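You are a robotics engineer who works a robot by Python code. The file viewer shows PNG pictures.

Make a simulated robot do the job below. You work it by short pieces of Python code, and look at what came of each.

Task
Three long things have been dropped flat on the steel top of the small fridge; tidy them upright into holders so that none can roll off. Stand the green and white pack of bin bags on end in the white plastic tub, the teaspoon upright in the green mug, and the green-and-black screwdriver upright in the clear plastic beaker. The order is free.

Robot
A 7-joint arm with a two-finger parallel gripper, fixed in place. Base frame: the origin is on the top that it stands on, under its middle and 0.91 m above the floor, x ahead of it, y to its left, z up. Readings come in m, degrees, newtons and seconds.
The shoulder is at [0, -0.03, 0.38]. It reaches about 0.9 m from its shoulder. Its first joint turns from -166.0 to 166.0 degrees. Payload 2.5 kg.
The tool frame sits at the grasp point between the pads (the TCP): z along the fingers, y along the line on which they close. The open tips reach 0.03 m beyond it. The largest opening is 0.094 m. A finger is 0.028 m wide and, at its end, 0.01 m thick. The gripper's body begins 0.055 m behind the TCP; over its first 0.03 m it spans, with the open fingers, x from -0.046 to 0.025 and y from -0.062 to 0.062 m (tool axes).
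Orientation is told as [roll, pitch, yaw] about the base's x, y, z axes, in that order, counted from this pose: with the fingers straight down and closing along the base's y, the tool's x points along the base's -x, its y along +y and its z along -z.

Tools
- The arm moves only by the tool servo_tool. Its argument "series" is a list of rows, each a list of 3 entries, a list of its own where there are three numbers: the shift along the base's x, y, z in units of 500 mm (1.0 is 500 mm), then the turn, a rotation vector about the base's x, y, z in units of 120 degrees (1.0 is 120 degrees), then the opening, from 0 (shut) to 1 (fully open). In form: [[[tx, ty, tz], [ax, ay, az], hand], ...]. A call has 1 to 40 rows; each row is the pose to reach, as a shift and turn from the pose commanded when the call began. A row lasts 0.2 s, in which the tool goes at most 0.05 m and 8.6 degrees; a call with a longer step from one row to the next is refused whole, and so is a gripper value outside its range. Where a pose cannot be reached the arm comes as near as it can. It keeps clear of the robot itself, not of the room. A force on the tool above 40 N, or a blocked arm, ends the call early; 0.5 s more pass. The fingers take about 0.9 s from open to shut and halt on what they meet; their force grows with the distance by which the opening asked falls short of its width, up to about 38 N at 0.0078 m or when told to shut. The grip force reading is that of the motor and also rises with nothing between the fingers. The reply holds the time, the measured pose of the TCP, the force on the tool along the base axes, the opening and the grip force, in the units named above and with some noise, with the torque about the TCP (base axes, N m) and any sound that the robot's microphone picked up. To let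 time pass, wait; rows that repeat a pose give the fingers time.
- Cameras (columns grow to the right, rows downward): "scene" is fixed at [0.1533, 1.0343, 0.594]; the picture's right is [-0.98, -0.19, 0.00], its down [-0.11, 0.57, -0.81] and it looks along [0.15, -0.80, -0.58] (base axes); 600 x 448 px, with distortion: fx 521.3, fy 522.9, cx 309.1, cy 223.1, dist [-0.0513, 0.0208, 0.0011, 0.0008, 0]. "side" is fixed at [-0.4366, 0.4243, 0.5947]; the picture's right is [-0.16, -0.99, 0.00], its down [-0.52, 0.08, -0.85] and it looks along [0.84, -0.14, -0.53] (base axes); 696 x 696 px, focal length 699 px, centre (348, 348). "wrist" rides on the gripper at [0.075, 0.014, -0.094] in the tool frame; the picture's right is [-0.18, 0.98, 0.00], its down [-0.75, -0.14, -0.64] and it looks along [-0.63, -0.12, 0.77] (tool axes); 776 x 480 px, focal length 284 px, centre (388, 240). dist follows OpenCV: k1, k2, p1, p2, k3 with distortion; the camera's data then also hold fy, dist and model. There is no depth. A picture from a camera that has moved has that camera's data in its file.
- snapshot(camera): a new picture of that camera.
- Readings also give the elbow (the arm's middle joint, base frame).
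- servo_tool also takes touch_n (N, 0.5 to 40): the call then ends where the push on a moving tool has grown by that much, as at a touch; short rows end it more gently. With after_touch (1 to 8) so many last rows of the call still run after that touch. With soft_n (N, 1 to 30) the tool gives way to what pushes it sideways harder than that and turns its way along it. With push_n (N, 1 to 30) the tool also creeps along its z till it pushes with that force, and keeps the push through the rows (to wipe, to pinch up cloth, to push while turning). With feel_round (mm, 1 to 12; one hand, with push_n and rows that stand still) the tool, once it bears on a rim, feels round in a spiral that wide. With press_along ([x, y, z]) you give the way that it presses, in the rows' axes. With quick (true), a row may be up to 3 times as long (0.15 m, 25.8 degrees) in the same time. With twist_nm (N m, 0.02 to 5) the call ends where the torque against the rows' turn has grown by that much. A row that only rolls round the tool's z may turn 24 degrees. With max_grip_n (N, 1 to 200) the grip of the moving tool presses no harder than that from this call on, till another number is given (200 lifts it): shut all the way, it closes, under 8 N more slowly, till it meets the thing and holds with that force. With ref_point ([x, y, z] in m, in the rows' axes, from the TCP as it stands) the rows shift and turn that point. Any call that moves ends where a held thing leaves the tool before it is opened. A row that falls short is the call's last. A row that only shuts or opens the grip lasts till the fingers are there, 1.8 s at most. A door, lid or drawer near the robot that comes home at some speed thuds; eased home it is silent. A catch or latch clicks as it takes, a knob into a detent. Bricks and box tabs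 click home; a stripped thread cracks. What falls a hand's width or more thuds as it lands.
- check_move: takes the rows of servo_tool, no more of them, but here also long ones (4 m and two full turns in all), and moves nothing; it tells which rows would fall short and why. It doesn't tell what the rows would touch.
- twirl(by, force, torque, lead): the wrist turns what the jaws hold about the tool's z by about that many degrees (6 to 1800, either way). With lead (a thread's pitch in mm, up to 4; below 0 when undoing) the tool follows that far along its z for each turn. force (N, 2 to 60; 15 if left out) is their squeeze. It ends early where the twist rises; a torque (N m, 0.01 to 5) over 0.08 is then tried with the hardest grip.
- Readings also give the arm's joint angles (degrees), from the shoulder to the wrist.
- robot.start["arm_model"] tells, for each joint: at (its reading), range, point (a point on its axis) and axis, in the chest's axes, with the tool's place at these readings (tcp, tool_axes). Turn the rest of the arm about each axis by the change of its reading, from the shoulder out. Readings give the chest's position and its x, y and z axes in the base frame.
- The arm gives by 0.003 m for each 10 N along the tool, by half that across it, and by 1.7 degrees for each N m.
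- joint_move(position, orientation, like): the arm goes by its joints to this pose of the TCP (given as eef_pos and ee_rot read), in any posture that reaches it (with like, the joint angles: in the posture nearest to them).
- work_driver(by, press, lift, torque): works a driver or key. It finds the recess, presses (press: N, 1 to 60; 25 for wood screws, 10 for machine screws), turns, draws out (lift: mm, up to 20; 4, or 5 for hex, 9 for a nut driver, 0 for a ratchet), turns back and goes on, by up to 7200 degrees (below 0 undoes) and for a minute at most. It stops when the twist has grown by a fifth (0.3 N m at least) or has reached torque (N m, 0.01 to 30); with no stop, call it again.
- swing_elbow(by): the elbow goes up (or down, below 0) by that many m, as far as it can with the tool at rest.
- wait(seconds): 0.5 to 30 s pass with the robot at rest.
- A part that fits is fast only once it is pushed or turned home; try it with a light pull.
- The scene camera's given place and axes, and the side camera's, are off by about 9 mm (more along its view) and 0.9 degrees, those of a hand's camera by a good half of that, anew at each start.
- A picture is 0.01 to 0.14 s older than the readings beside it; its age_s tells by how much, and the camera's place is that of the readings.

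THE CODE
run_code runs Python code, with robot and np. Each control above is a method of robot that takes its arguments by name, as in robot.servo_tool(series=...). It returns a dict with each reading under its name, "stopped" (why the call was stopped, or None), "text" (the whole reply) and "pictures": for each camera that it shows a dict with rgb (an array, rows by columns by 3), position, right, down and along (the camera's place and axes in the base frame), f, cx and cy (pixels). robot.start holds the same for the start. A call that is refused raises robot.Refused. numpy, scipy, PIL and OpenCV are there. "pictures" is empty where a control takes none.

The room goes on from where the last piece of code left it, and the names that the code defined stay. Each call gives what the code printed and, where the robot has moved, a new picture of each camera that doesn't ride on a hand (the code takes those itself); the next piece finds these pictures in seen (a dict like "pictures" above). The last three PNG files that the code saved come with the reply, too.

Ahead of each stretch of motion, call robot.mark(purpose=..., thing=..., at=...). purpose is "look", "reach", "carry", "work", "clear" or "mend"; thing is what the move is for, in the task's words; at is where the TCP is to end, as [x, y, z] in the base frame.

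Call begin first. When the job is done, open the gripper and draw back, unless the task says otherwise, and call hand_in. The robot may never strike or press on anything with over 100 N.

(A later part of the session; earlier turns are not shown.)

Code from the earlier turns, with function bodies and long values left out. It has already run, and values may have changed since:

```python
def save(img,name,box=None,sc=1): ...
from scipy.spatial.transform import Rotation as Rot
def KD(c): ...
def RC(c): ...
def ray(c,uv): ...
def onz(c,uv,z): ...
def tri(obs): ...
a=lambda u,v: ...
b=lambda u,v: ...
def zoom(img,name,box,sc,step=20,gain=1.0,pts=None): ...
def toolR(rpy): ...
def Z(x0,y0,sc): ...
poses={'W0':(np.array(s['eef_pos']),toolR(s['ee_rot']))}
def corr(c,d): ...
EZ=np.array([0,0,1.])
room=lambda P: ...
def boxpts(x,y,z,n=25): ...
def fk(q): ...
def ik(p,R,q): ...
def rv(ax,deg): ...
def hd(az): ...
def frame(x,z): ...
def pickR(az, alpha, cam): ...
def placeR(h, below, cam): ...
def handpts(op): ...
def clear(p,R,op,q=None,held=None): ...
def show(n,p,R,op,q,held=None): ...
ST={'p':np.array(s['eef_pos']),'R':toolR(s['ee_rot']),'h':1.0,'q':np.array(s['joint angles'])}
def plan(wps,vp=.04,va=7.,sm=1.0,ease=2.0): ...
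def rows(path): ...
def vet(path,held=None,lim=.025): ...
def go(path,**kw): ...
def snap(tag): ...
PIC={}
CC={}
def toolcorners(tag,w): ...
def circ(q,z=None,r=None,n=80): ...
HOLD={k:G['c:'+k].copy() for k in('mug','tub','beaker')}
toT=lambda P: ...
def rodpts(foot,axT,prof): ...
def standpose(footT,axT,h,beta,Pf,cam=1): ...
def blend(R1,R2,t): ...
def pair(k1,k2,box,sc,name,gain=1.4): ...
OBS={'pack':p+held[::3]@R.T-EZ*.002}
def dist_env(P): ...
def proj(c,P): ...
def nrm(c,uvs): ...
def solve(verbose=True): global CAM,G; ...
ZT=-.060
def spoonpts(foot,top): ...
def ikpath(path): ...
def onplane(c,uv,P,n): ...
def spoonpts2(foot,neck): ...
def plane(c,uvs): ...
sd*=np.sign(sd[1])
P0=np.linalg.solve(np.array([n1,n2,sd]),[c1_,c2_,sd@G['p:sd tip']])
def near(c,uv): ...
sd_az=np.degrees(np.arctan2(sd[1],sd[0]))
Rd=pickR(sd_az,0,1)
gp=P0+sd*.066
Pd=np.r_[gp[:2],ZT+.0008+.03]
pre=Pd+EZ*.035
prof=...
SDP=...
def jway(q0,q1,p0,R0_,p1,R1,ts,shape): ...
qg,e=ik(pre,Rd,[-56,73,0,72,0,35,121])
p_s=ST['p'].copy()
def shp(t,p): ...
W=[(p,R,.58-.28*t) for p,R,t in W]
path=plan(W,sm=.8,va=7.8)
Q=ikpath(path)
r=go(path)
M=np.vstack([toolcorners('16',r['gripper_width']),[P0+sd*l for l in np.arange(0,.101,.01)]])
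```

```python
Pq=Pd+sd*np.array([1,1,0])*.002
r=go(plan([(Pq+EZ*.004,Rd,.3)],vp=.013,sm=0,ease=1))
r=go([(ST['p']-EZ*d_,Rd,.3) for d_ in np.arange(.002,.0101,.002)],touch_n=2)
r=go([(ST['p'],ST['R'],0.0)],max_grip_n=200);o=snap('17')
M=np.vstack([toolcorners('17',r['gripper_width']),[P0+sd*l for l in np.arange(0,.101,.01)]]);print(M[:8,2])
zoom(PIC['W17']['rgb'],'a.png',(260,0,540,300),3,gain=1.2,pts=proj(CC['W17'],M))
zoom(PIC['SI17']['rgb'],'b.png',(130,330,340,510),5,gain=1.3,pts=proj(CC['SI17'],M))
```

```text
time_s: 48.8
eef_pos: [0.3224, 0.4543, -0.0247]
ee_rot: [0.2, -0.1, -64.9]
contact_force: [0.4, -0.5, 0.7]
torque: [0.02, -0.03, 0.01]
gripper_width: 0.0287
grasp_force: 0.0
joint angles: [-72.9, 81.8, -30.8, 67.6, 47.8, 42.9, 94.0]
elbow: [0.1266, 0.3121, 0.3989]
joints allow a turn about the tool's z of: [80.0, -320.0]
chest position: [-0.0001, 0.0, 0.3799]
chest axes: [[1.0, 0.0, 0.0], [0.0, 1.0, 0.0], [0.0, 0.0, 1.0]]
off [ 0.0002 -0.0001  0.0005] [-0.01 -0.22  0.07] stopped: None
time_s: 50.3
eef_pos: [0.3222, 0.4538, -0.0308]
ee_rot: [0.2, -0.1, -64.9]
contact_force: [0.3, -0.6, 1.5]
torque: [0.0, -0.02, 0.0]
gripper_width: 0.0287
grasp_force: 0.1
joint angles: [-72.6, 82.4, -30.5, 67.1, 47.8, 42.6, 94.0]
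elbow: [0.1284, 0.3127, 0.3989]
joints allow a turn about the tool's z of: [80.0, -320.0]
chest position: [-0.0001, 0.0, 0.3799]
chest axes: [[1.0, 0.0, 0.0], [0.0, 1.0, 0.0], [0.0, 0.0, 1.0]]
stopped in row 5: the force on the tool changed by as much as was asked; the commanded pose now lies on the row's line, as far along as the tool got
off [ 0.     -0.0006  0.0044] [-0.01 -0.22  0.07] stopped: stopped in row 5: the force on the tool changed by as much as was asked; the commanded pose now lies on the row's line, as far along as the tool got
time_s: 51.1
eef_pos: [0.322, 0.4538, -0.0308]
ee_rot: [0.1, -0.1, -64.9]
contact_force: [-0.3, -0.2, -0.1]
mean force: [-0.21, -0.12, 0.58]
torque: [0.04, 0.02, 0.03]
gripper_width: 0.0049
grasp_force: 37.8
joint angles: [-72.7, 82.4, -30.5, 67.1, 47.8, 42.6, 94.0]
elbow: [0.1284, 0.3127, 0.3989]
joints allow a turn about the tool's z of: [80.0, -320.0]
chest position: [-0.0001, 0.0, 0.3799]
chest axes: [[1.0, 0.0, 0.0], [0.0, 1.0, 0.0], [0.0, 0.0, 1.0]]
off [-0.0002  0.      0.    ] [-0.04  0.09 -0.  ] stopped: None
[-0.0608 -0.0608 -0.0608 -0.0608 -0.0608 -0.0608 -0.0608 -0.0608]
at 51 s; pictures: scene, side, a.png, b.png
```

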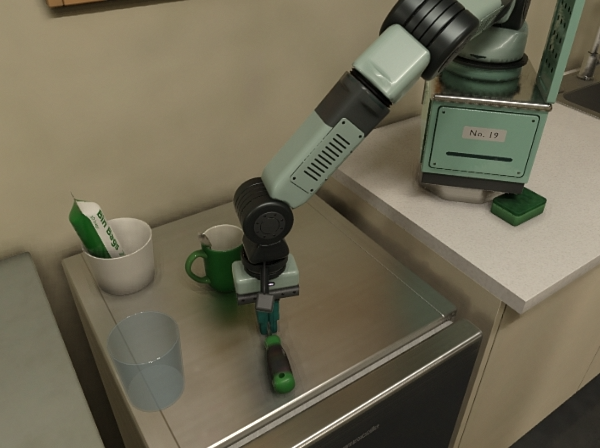

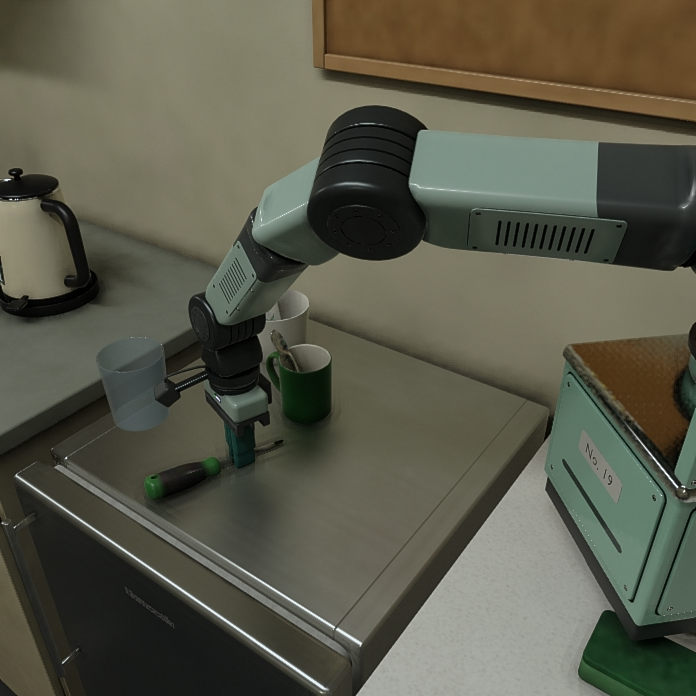

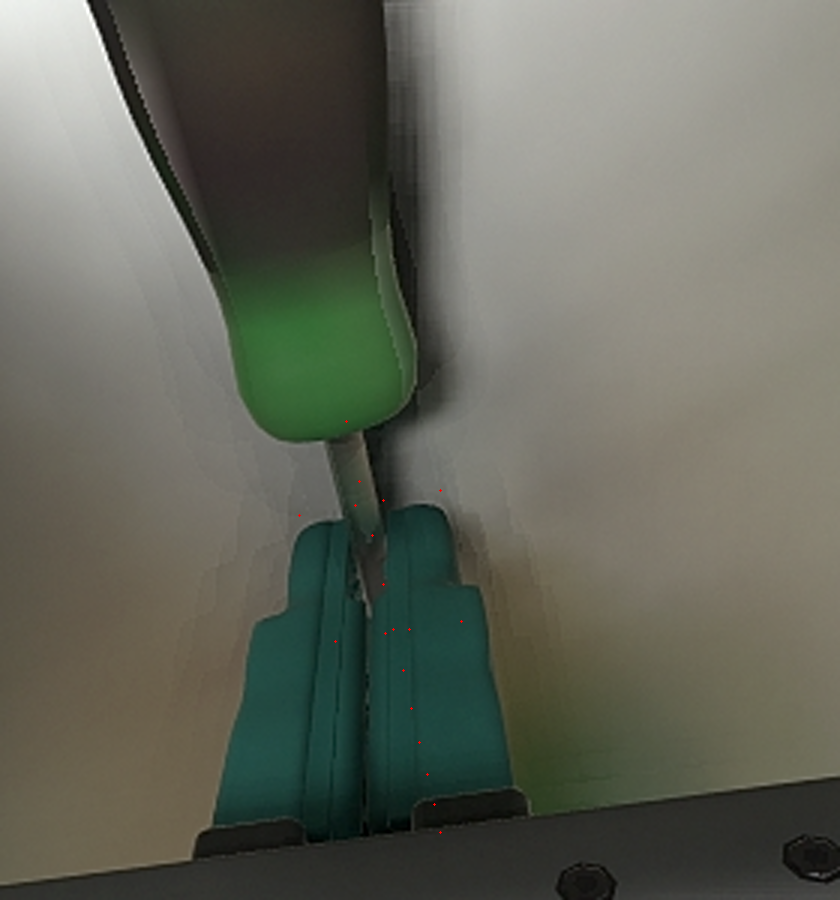

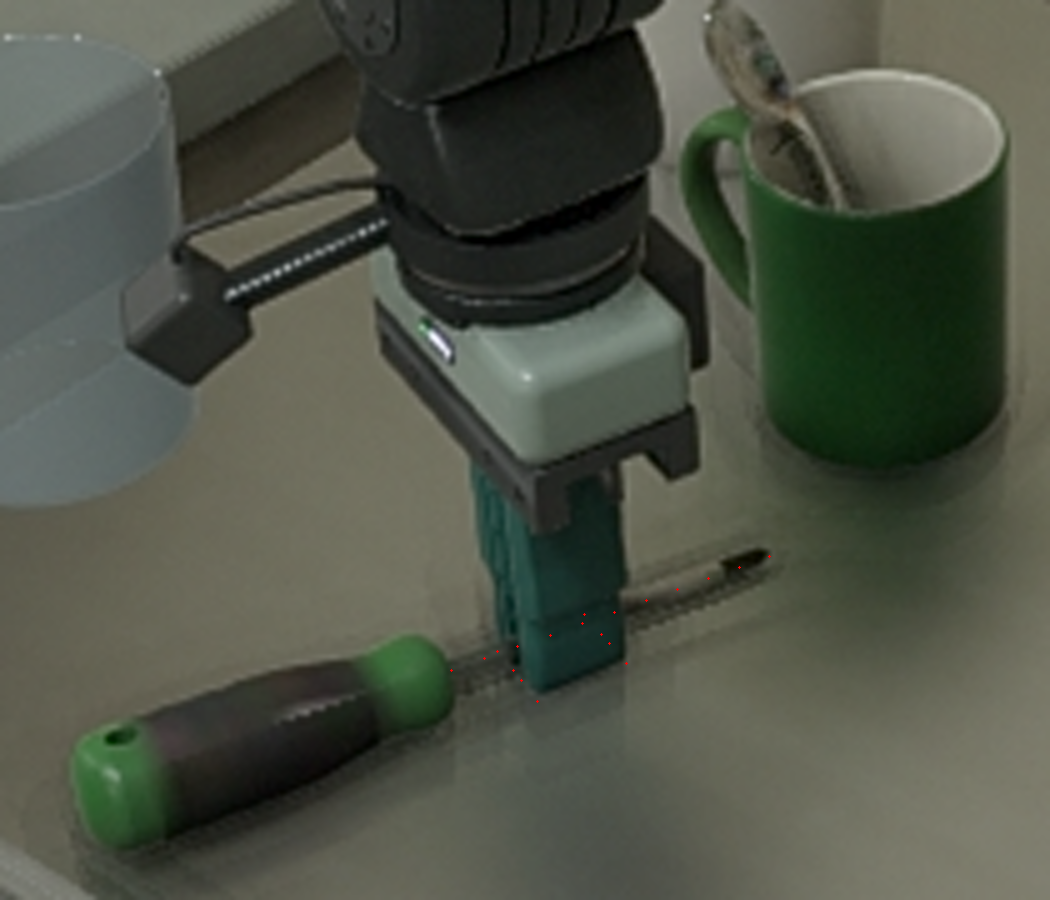

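```python
OBS.pop('sd');pm,Rm_=poses['17']
foot=toT(P0+sd*.205);tipT=toT(P0);print(foot,tipT);dy=(toT(P0+sd*.068))[1]
held=toT(SDP);held[:,1]-=dy;foot[1]=tipT[1]=0;axT=(tipT-foot)/np.linalg.norm(tipT-foot)
bk=HOLD['beaker'];H=55
Pend,Rend=standpose(foot,axT,H,14,np.r_[bk[:2],ZT+.004]+hd(H)*.008)
robot.mark(purpose='carry',thing='screwdriver',at=list(map(float,Pend)))
r=go(plan([(ST['p']+EZ*.03,ST['R'],0)],vp=.015,sm=0,ease=1.5));o=snap('18')
p,R=poses['18'];M=p+held[::5]@R.T
OV=[];pair('W17','W18',(270,0,460,260),3,'a.png',1.1)
zoom(PIC['SI18']['rgb'],'b.png',(130,330,340,510),5,gain=1.3,pts=proj(CC['SI18'],M))
```

```text
[0.1372 0.0006 0.0119] [-0.0673  0.0003  0.0257]
time_s: 52.2
eef_pos: [0.322, 0.4531, 0.0006]
ee_rot: [0.2, -0.2, -64.9]
contact_force: [0.0, 0.3, -1.6]
torque: [-0.01, -0.05, 0.0]
gripper_width: 0.0049
grasp_force: 38.2
joint angles: [-73.4, 78.4, -31.1, 70.5, 46.9, 43.6, 93.7]
elbow: [0.1215, 0.3145, 0.4208]
joints allow a turn about the tool's z of: [90.0, -330.0]
chest position: [-0.0001, 0.0, 0.3799]
chest axes: [[1.0, 0.0, 0.0], [0.0, 1.0, 0.0], [0.0, 0.0, 1.0]]
off [-0.0002 -0.0007  0.0014] [-0.09 -0.04  0.  ] stopped: None
at 52 s; pictures: scene, side, a.png, b.png
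```

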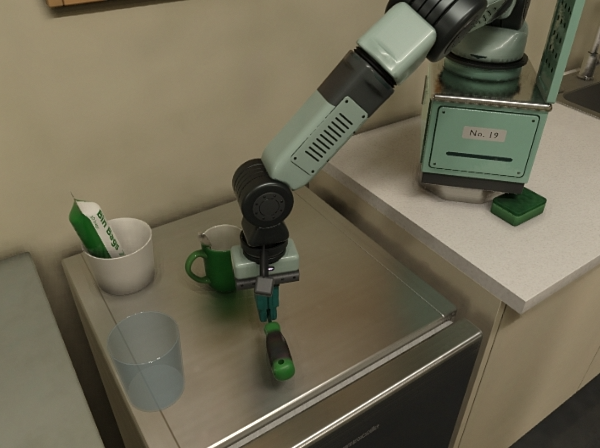

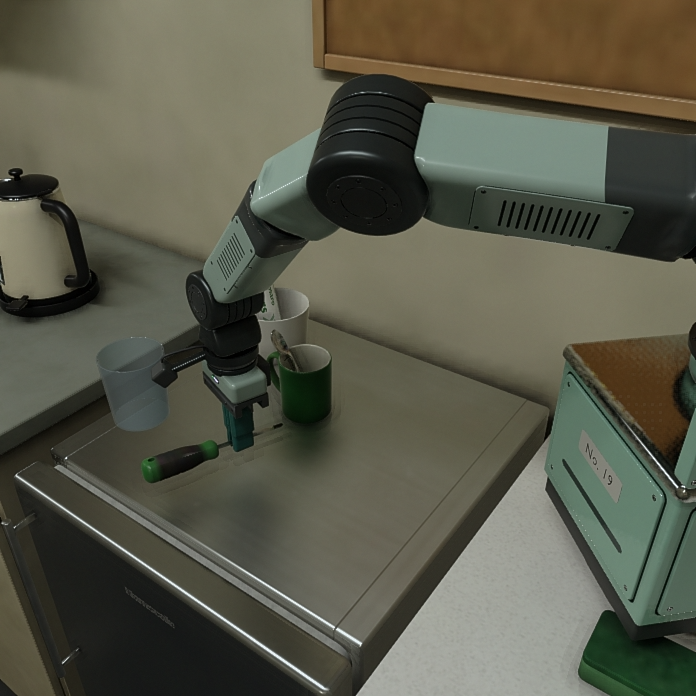

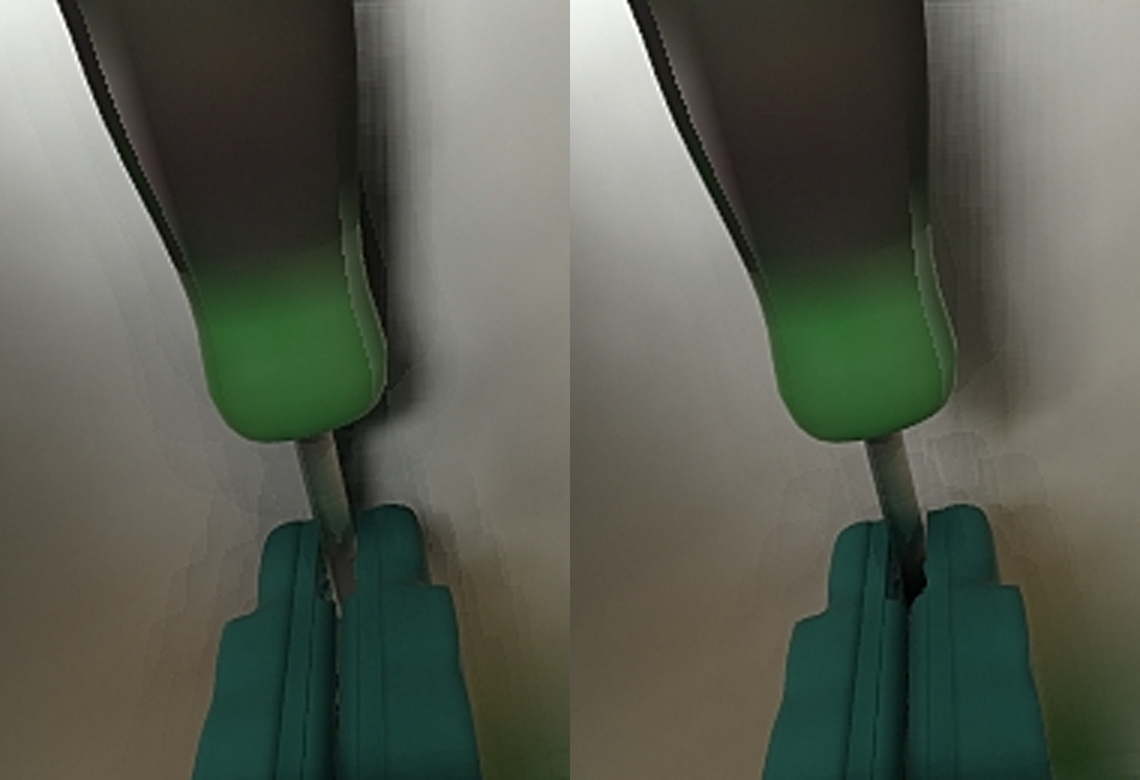

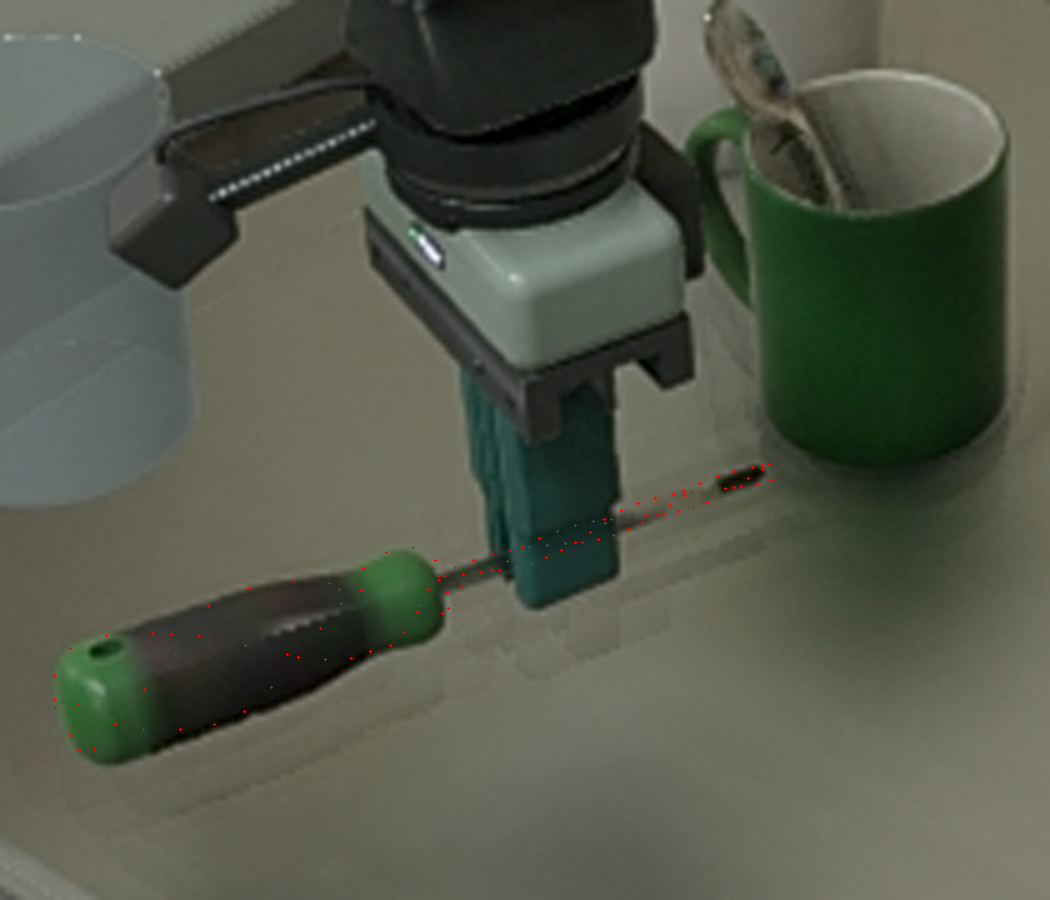

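```python
Pa,Ra=standpose(foot,axT,H,8,np.r_[bk[:2],bk[2]+.022]+hd(H)*.002)
qg,e=ik(Pa,Ra,[-53,72,0,65,0,-45,0]);print(Pa,qg,e)
p_s=ST['p'].copy()
def shp(t,p):
    return np.r_[p_s[:2]+(Pa[:2]-p_s[:2])*t**1.3,p_s[2]+(Pa[2]-p_s[2])*(1-(1-t)**2.2)+.008*np.sin(np.pi*t)]
W=jway(ST['q'],qg,ST['p'],ST['R'],Pa,Ra,np.linspace(.1,1,10),shp)
W=[(p,R,0) for p,R,t in W];W[-1]=(Pa,Ra,0)
path=plan(W,sm=.8,va=7.2,vp=.035);vet(path,held,lim=.04)
Q=ikpath(path);print(Q[::2].round(0),Q[-1].round(0),np.abs(np.diff(Q,axis=0)).max(0).round(0))
print(np.array([room(p+R@foot) for p,R,_ in path])[::2])
```

```text
[0.4539 0.6007 0.2092] [-53.9058  70.1862   0.1415  74.9706  -1.3302 -51.0202   0.6053] 4.585931545057675e-12
22 rows; near: {'finger-top': (0.035, 0), 'held-top': (0.034, 0), 'held-mug': (0.039, 2), 'held-beaker': (0.023, 18)} q end [-54.  70.  -1.  75.  -1. -51.   1.]
every row is in reach
[[-74.  78. -31.  72.  47.  42.  92.]
 [-76.  71. -31.  78.  45.  35.  83.]
 [-78.  66. -30.  83.  42.  27.  72.]
 [-78.  61. -29.  87.  38.  18.  62.]
 [-76.  58. -26.  89.  34.   9.  53.]
 [-74.  56. -22.  91.  28.  -1.  45.]
 [-71.  55. -18.  91.  20. -11.  39.]
 [-70.  57. -17.  91.  12. -22.  35.]
 [-69.  60. -19.  88.   7. -32.  32.]
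 [-70.  66. -22.  83.   5. -42.  27.]
 [-69.  73. -26.  76.   5. -49.  23.]] [-69.  74. -26.  75.   5. -50.  22.] [1. 4. 2. 4. 4. 5. 5.]
[[ 0.5967  0.2147 -0.0073]
 [ 0.5843  0.2204  0.029 ]
 [ 0.5736  0.2217  0.061 ]
 [ 0.5679  0.2172  0.0822]
 [ 0.5682  0.2071  0.0941]
 [ 0.5763  0.1922  0.0982]
 [ 0.5932  0.1737  0.0962]
 [ 0.6195  0.1531  0.0902]
 [ 0.655   0.1321  0.0825]
 [ 0.6987  0.112   0.0754]
 [ 0.7425  0.0957  0.0717]]
at 52 s; pictures: scene, side
```

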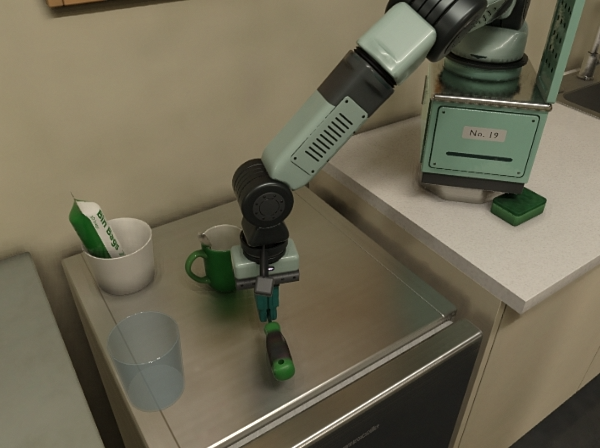

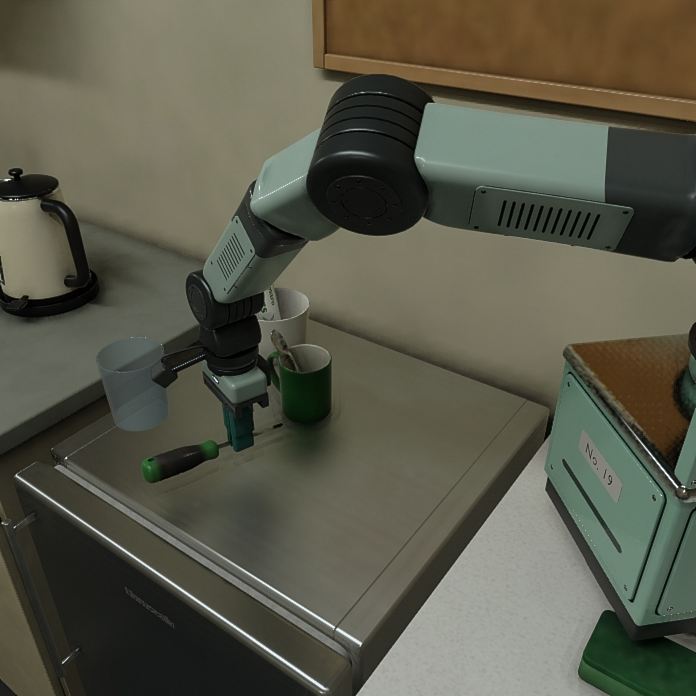

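```python
r=go(path);o=snap('19')
p,R=poses['19'];M=np.vstack([p+held[::5]@R.T,circ(bk,n=40),circ(bk,ZT+.001,bk[4],n=40)])
OV=[];pair('W18','W19',(270,0,460,260),3,'a.png',1.1)
zoom(PIC['SI19']['rgb'],'b.png',(60,190,230,440),4,gain=1.3,pts=proj(CC['SI19'],M))
zoom(PIC['SC19']['rgb'],'c.png',(70,160,230,420),4,gain=1.3,pts=proj(CC['SC19'],M))
```

```text
time_s: 57.2
eef_pos: [0.4547, 0.6007, 0.2089]
ee_rot: [-0.2, -86.0, 54.9]
contact_force: [-0.5, -0.3, -0.8]
torque: [-0.01, -0.01, 0.03]
gripper_width: 0.0049
grasp_force: 37.6
joint angles: [-69.2, 73.6, -26.0, 74.9, 5.5, -50.4, 21.8]
elbow: [0.1439, 0.2982, 0.4517]
joints allow a turn about the tool's z of: [270.0, -270.0]
chest position: [-0.0001, 0.0, 0.3799]
chest axes: [[1.0, 0.0, 0.0], [0.0, 1.0, 0.0], [0.0, 0.0, 1.0]]
off [ 0.0008 -0.     -0.0003] [ 0.11 -0.09 -0.3 ] stopped: None
at 57 s; pictures: scene, side, a.png, b.png, c.png
```

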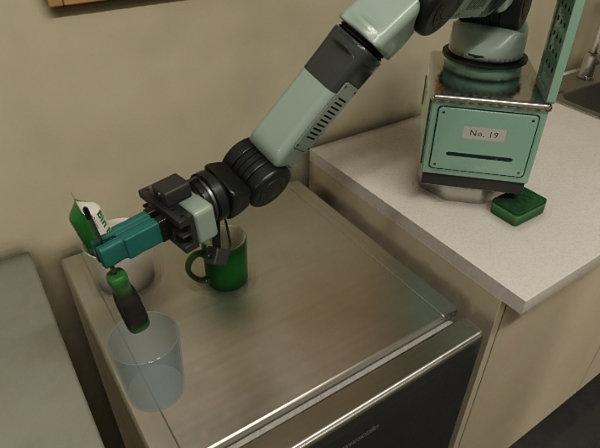

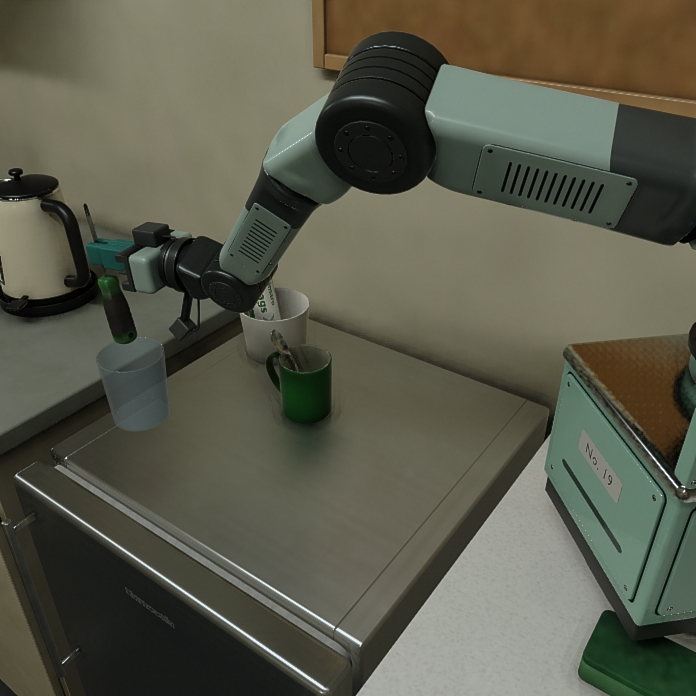

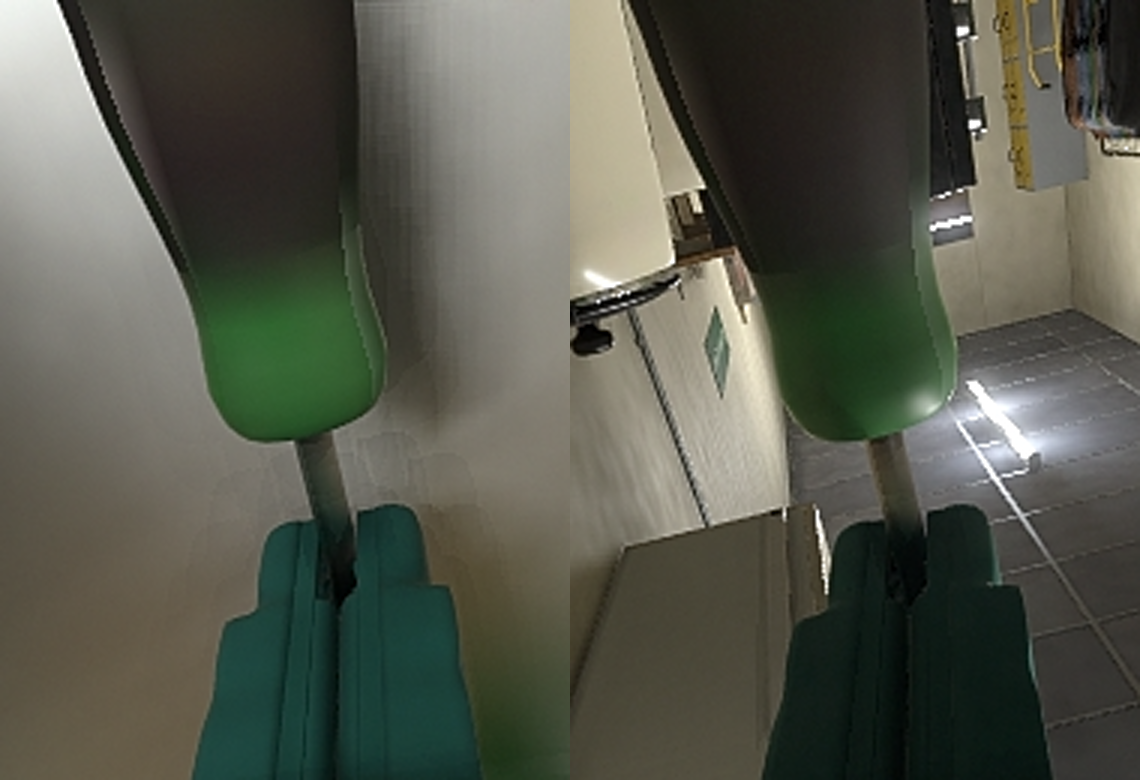

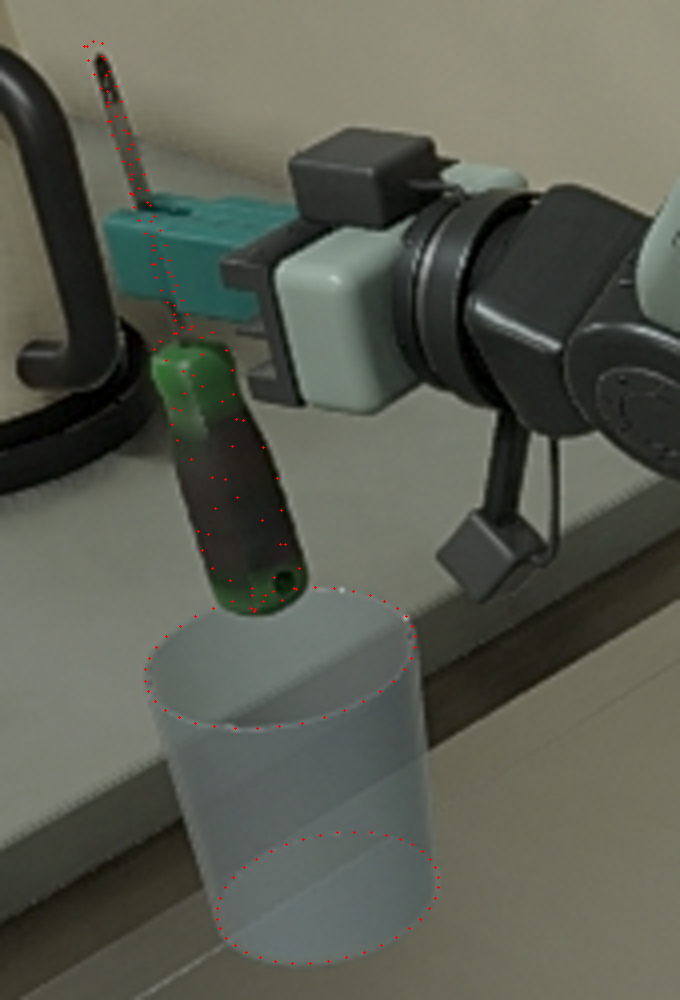

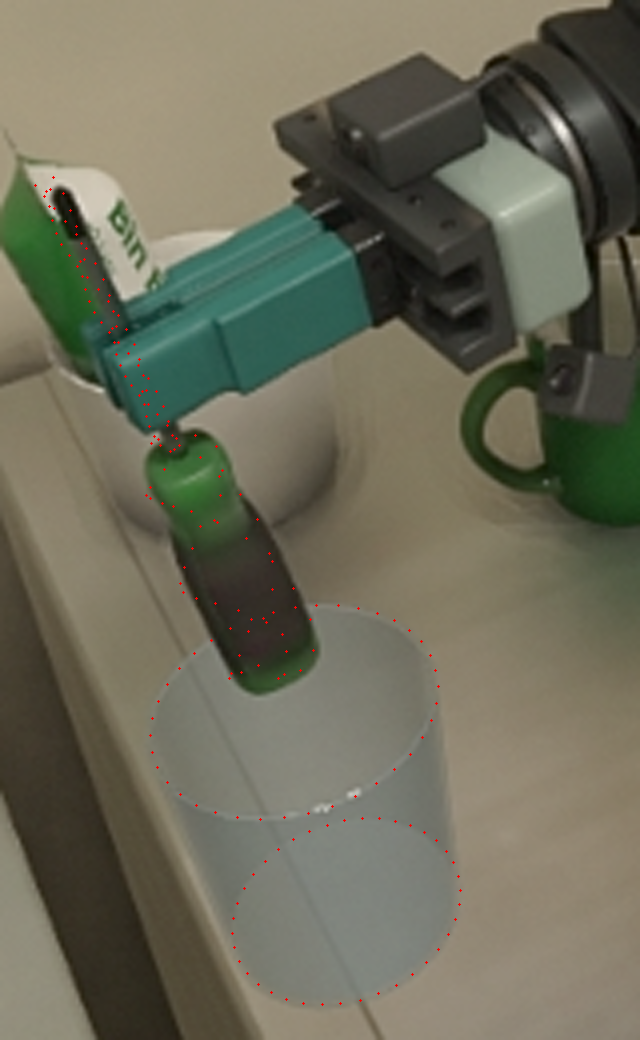

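```python
foot2=foot+np.array([.002,0,-.001]);held2=held+np.array([.002,0,-.001])
Pb,Rb=standpose(foot2,axT,H,15.3,np.r_[bk[:2],ZT+.013]+hd(H)*.003)
path=plan([(Pb,Rb,0)],vp=.02,sm=0);vet(path,held2)
cl=clear(Pb-EZ*.008,Rb,.06,None,held2);print({k:round(float(v),4) for k,v in cl.items() if v<.03})
assert cl['held-beaker']>.001
r=go(path)
if not r['stopped']:
    r=go([(ST['p']-EZ*d_,Rb,0) for d_ in np.arange(.002,.0161,.002)],touch_n=1.2)
o=snap('20');p,R=poses['20'];print('foot',p+R@foot2)
M=np.vstack([circ(bk,n=40),circ(bk,ZT+.001,bk[4],n=40)])
zoom(PIC['SI20']['rgb'],'b.png',(60,260,230,440),5,gain=1.3,pts=proj(CC['SI20'],M))
zoom(PIC['SC20']['rgb'],'c.png',(70,240,230,420),5,gain=1.3,pts=proj(CC['SC20'],M))
save(PIC['W20']['rgb'],'a.png')
```

```text
8 rows; near: {'held-beaker': (0.004, 7), 'held-top': (0.011, 7), 'finger-beaker': (0.021, 7)} q end [-54.  86.  -0.  56.  -1. -41.   1.]
every row is in reach
{'finger-beaker': 0.0134, 'body-beaker': 0.0195, 'cam-beaker': 0.0272, 'held-top': 0.0034, 'held-beaker': 0.0039}
time_s: 59.2
eef_pos: [0.4655, 0.6171, 0.0903]
ee_rot: [0.6, -78.5, 53.9]
contact_force: [0.5, 0.2, -0.6]
torque: [0.02, 0.0, 0.01]
gripper_width: 0.0049
grasp_force: 37.9
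joint angles: [-64.8, 88.7, -22.8, 55.4, 6.6, -40.0, 19.4]
elbow: [0.1665, 0.2961, 0.3532]
joints allow a turn about the tool's z of: [260.0, -160.0]
chest position: [-0.0001, 0.0, 0.3799]
chest axes: [[1.0, 0.0, 0.0], [0.0, 1.0, 0.0], [0.0, 0.0, 1.0]]
off [ 0.0002  0.0001 -0.0013] [ 0.02  0.13 -0.51] stopped: None
time_s: 61.0
eef_pos: [0.4648, 0.618, 0.0837]
ee_rot: [0.8, -78.6, 53.9]
contact_force: [0.8, 0.4, 0.1]
torque: [-0.02, 0.04, -0.01]
gripper_width: 0.0049
grasp_force: 38.1
joint angles: [-64.5, 90.1, -22.7, 53.7, 7.1, -39.7, 18.9]
elbow: [0.171, 0.2946, 0.341]
joints allow a turn about the tool's z of: [250.0, -160.0]
chest position: [-0.0001, 0.0, 0.3799]
chest axes: [[1.0, 0.0, 0.0], [0.0, 1.0, 0.0], [0.0, 0.0, 1.0]]
stopped in row 6: the force on the tool changed by as much as was asked; the commanded pose now lies on the row's line, as far along as the tool got
off [-0.0005  0.001   0.0081] [ 0.13  0.1  -0.32] stopped: stopped in row 6: the force on the tool changed by as much as was asked; the commanded pose now lies on the row's line, as far along as the tool got
foot [ 0.4547  0.6045 -0.0549]
at 61 s; pictures: scene, side, b.png, c.png, a.png
```

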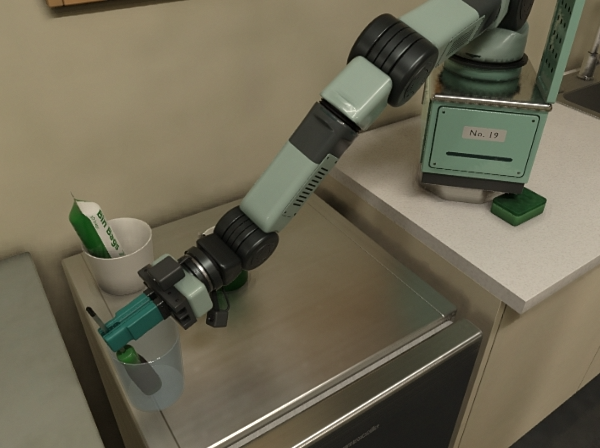

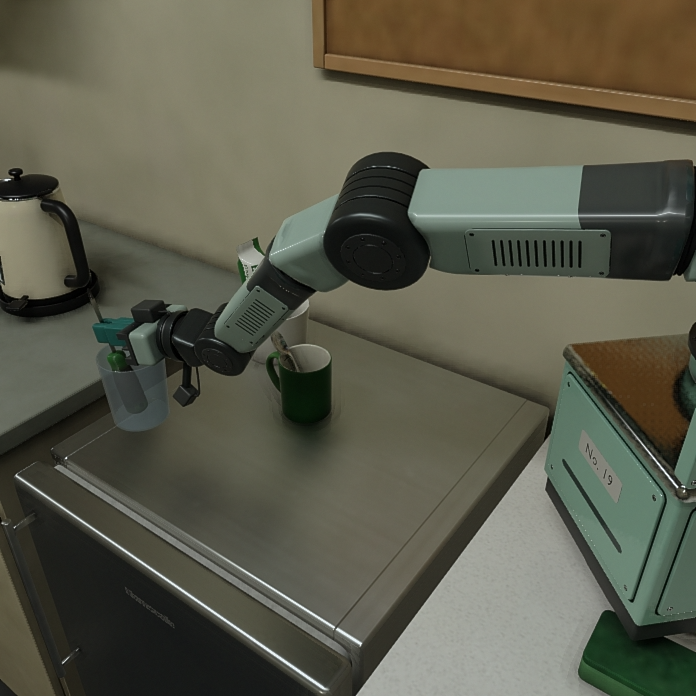

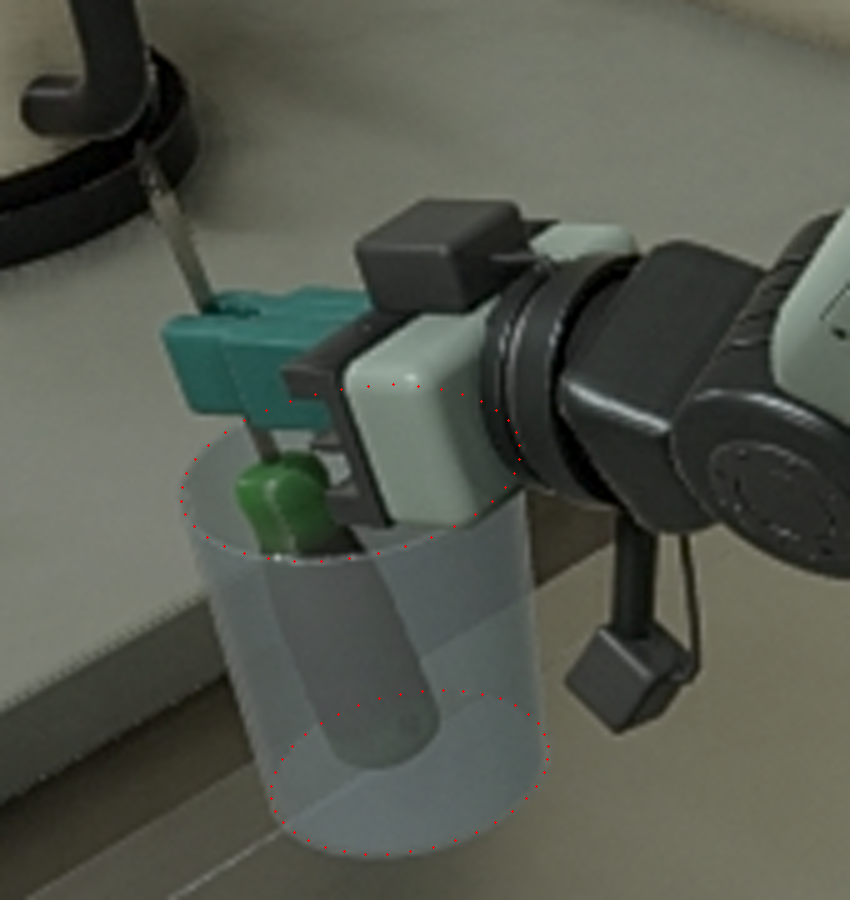

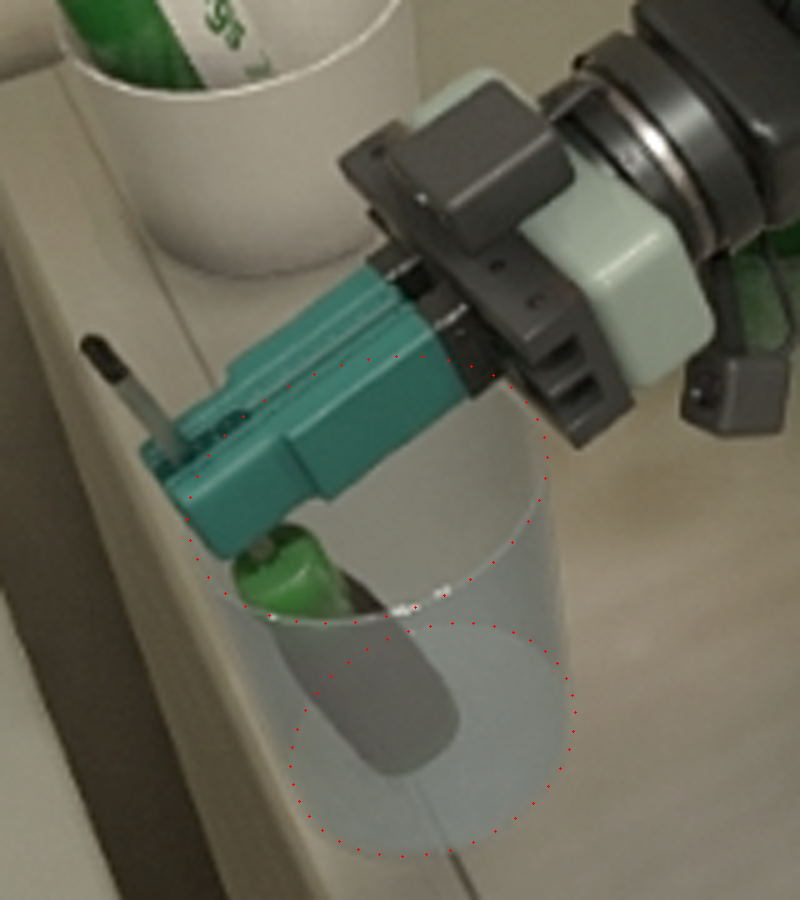

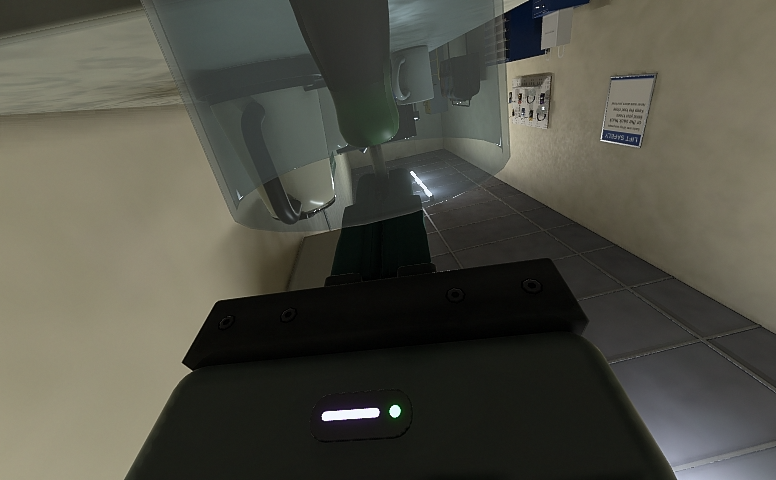

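```python
Pfin=ST['p']-hd(H)*.11+EZ*.13
robot.mark(purpose='clear',thing='screwdriver',at=list(map(float,Pfin)))
r=go([(ST['p'],ST['R'],.5)]);o=snap('21')
OV=M
pair('SC20','SC21',(70,290,200,420),5,'a.png');pair('SI20','SI21',(70,275,200,440),5,'b.png')
```

```text
time_s: 61.8
eef_pos: [0.4648, 0.6179, 0.0835]
ee_rot: [0.8, -78.6, 53.9]
contact_force: [0.2, 0.2, -0.8]
mean force: [-0.14, -0.19, 0.23]
torque: [-0.03, -0.02, 0.0]
gripper_width: 0.0474
grasp_force: 0.0
joint angles: [-64.5, 90.1, -22.7, 53.7, 7.1, -39.7, 18.9]
elbow: [0.171, 0.2946, 0.341]
joints allow a turn about the tool's z of: [250.0, -160.0]
chest position: [-0.0001, 0.0, 0.3799]
chest axes: [[1.0, 0.0, 0.0], [0.0, 1.0, 0.0], [0.0, 0.0, 1.0]]
off [ 0.     -0.0001 -0.0002] [0. 0. 0.] stopped: None
at 62 s; pictures: scene, side, a.png, b.png
```

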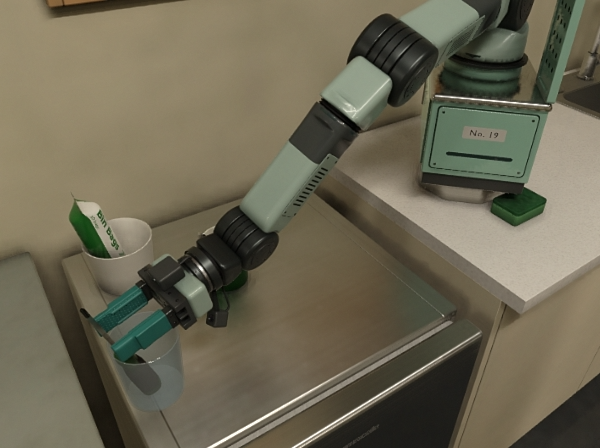

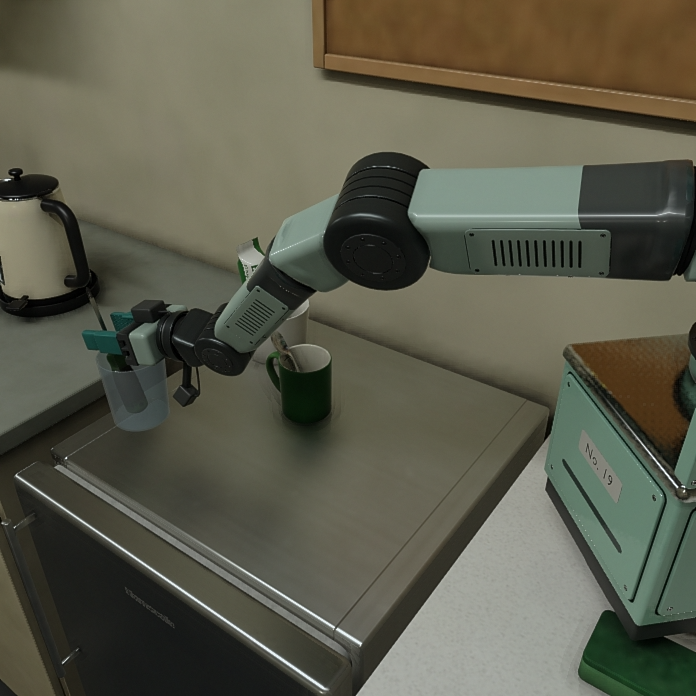

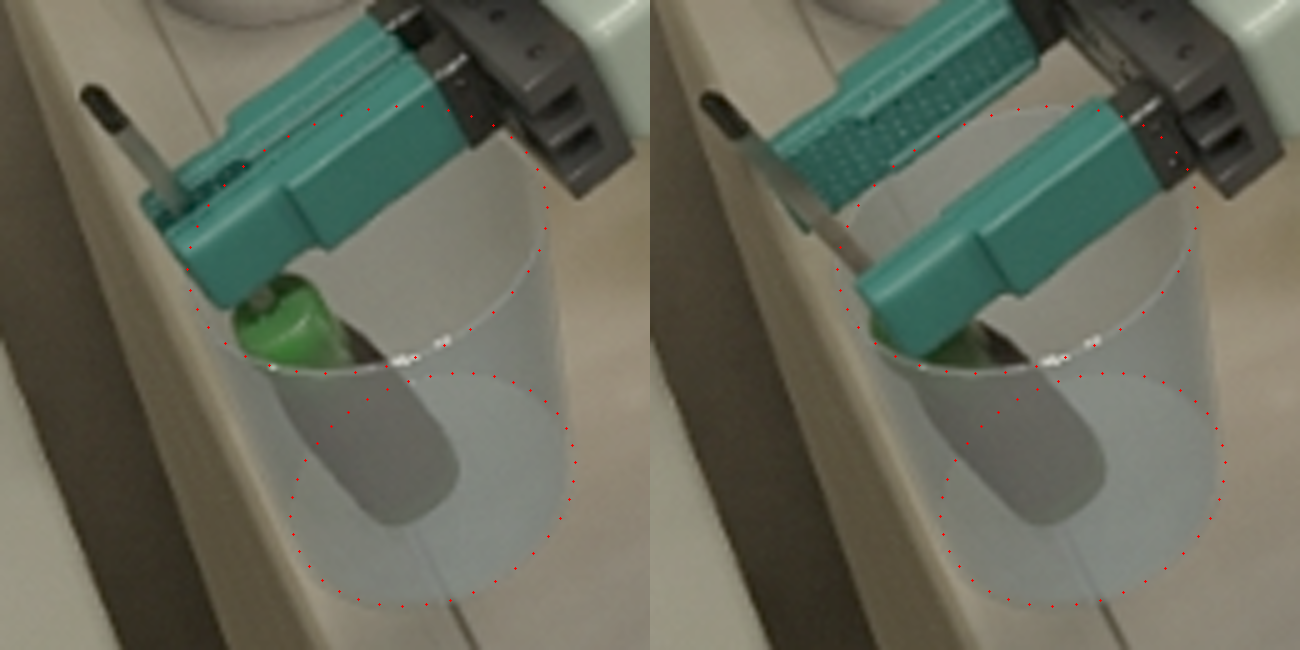

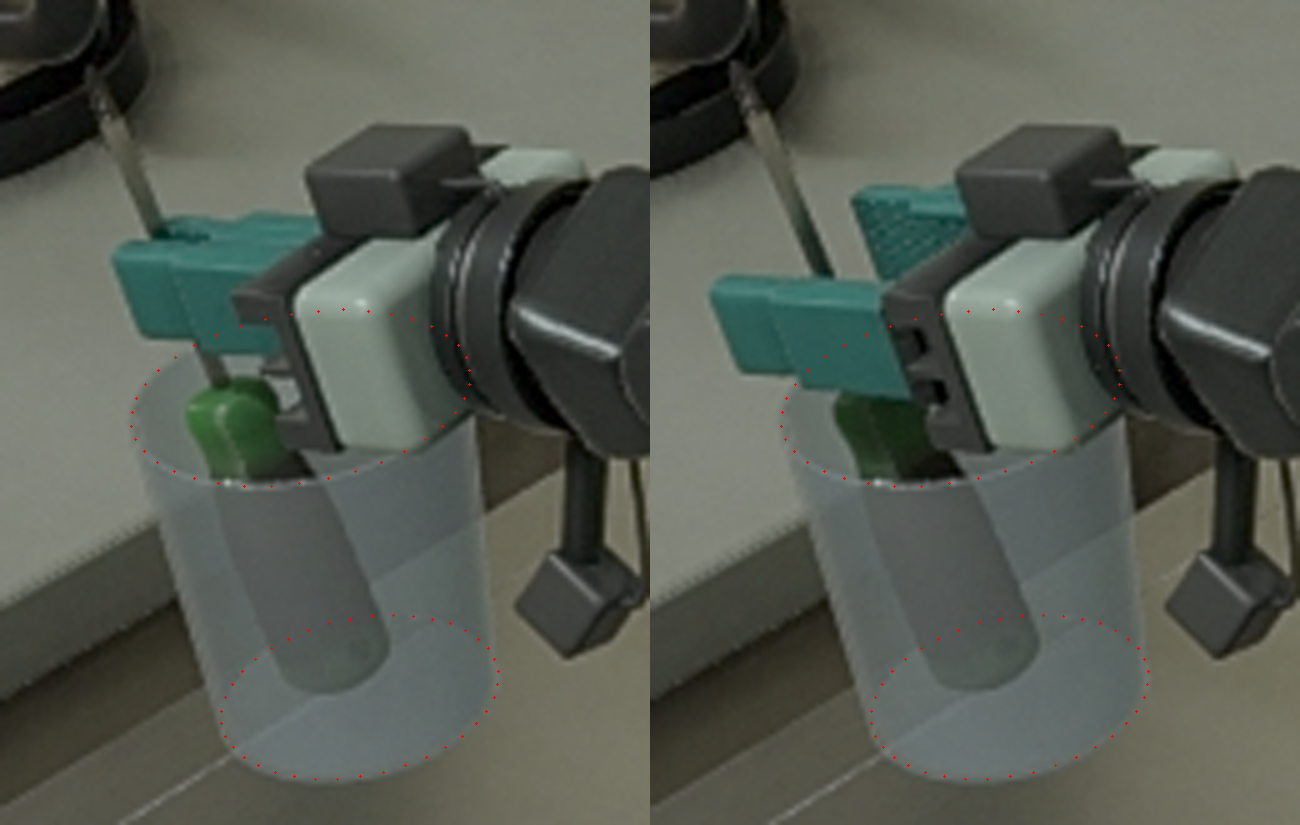

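```python
p,R=poses['20'];OBS['sd']=p+held2@R.T
path=plan([(ST['p']-ST['R'][:,2]*.05+EZ*.02,ST['R'],.6),(Pfin,ST['R'],1.0)],vp=.035,sm=1);vet(path,lim=.04)
r=go(path);o=snap('22')
zoom(PIC['SI22']['rgb'],'b.png',(60,220,370,450),4,gain=1.3)
zoom(PIC['SC22']['rgb'],'c.png',(50,180,290,430),4,gain=1.3)
```

```text
7 rows; near: {'finger-beaker': (0.018, 0), 'finger-sd': (0.021, 0), 'body-beaker': (0.024, 0), 'cam-beaker': (0.033, 0)} q end [-54.  58.  -0. 100.  -1. -57.   0.]
every row is in reach
time_s: 63.5
eef_pos: [0.4032, 0.5268, 0.2118]
ee_rot: [1.4, -78.5, 53.2]
contact_force: [-0.6, 0.0, 0.0]
torque: [0.02, 0.03, -0.01]
gripper_width: 0.0942
grasp_force: 0.1
joint angles: [-71.8, 61.6, -24.3, 99.9, 0.6, -56.7, 21.7]
elbow: [0.1172, 0.289, 0.5244]
joints allow a turn about the tool's z of: [280.0, -200.0]
chest position: [-0.0001, 0.0, 0.3799]
chest axes: [[1.0, 0.0, 0.0], [0.0, 1.0, 0.0], [0.0, 0.0, 1.0]]
off [ 0.0015 -0.0011 -0.0019] [-0.01  0.16 -0.11] stopped: None
at 63 s; pictures: scene, side, b.png, c.png
```

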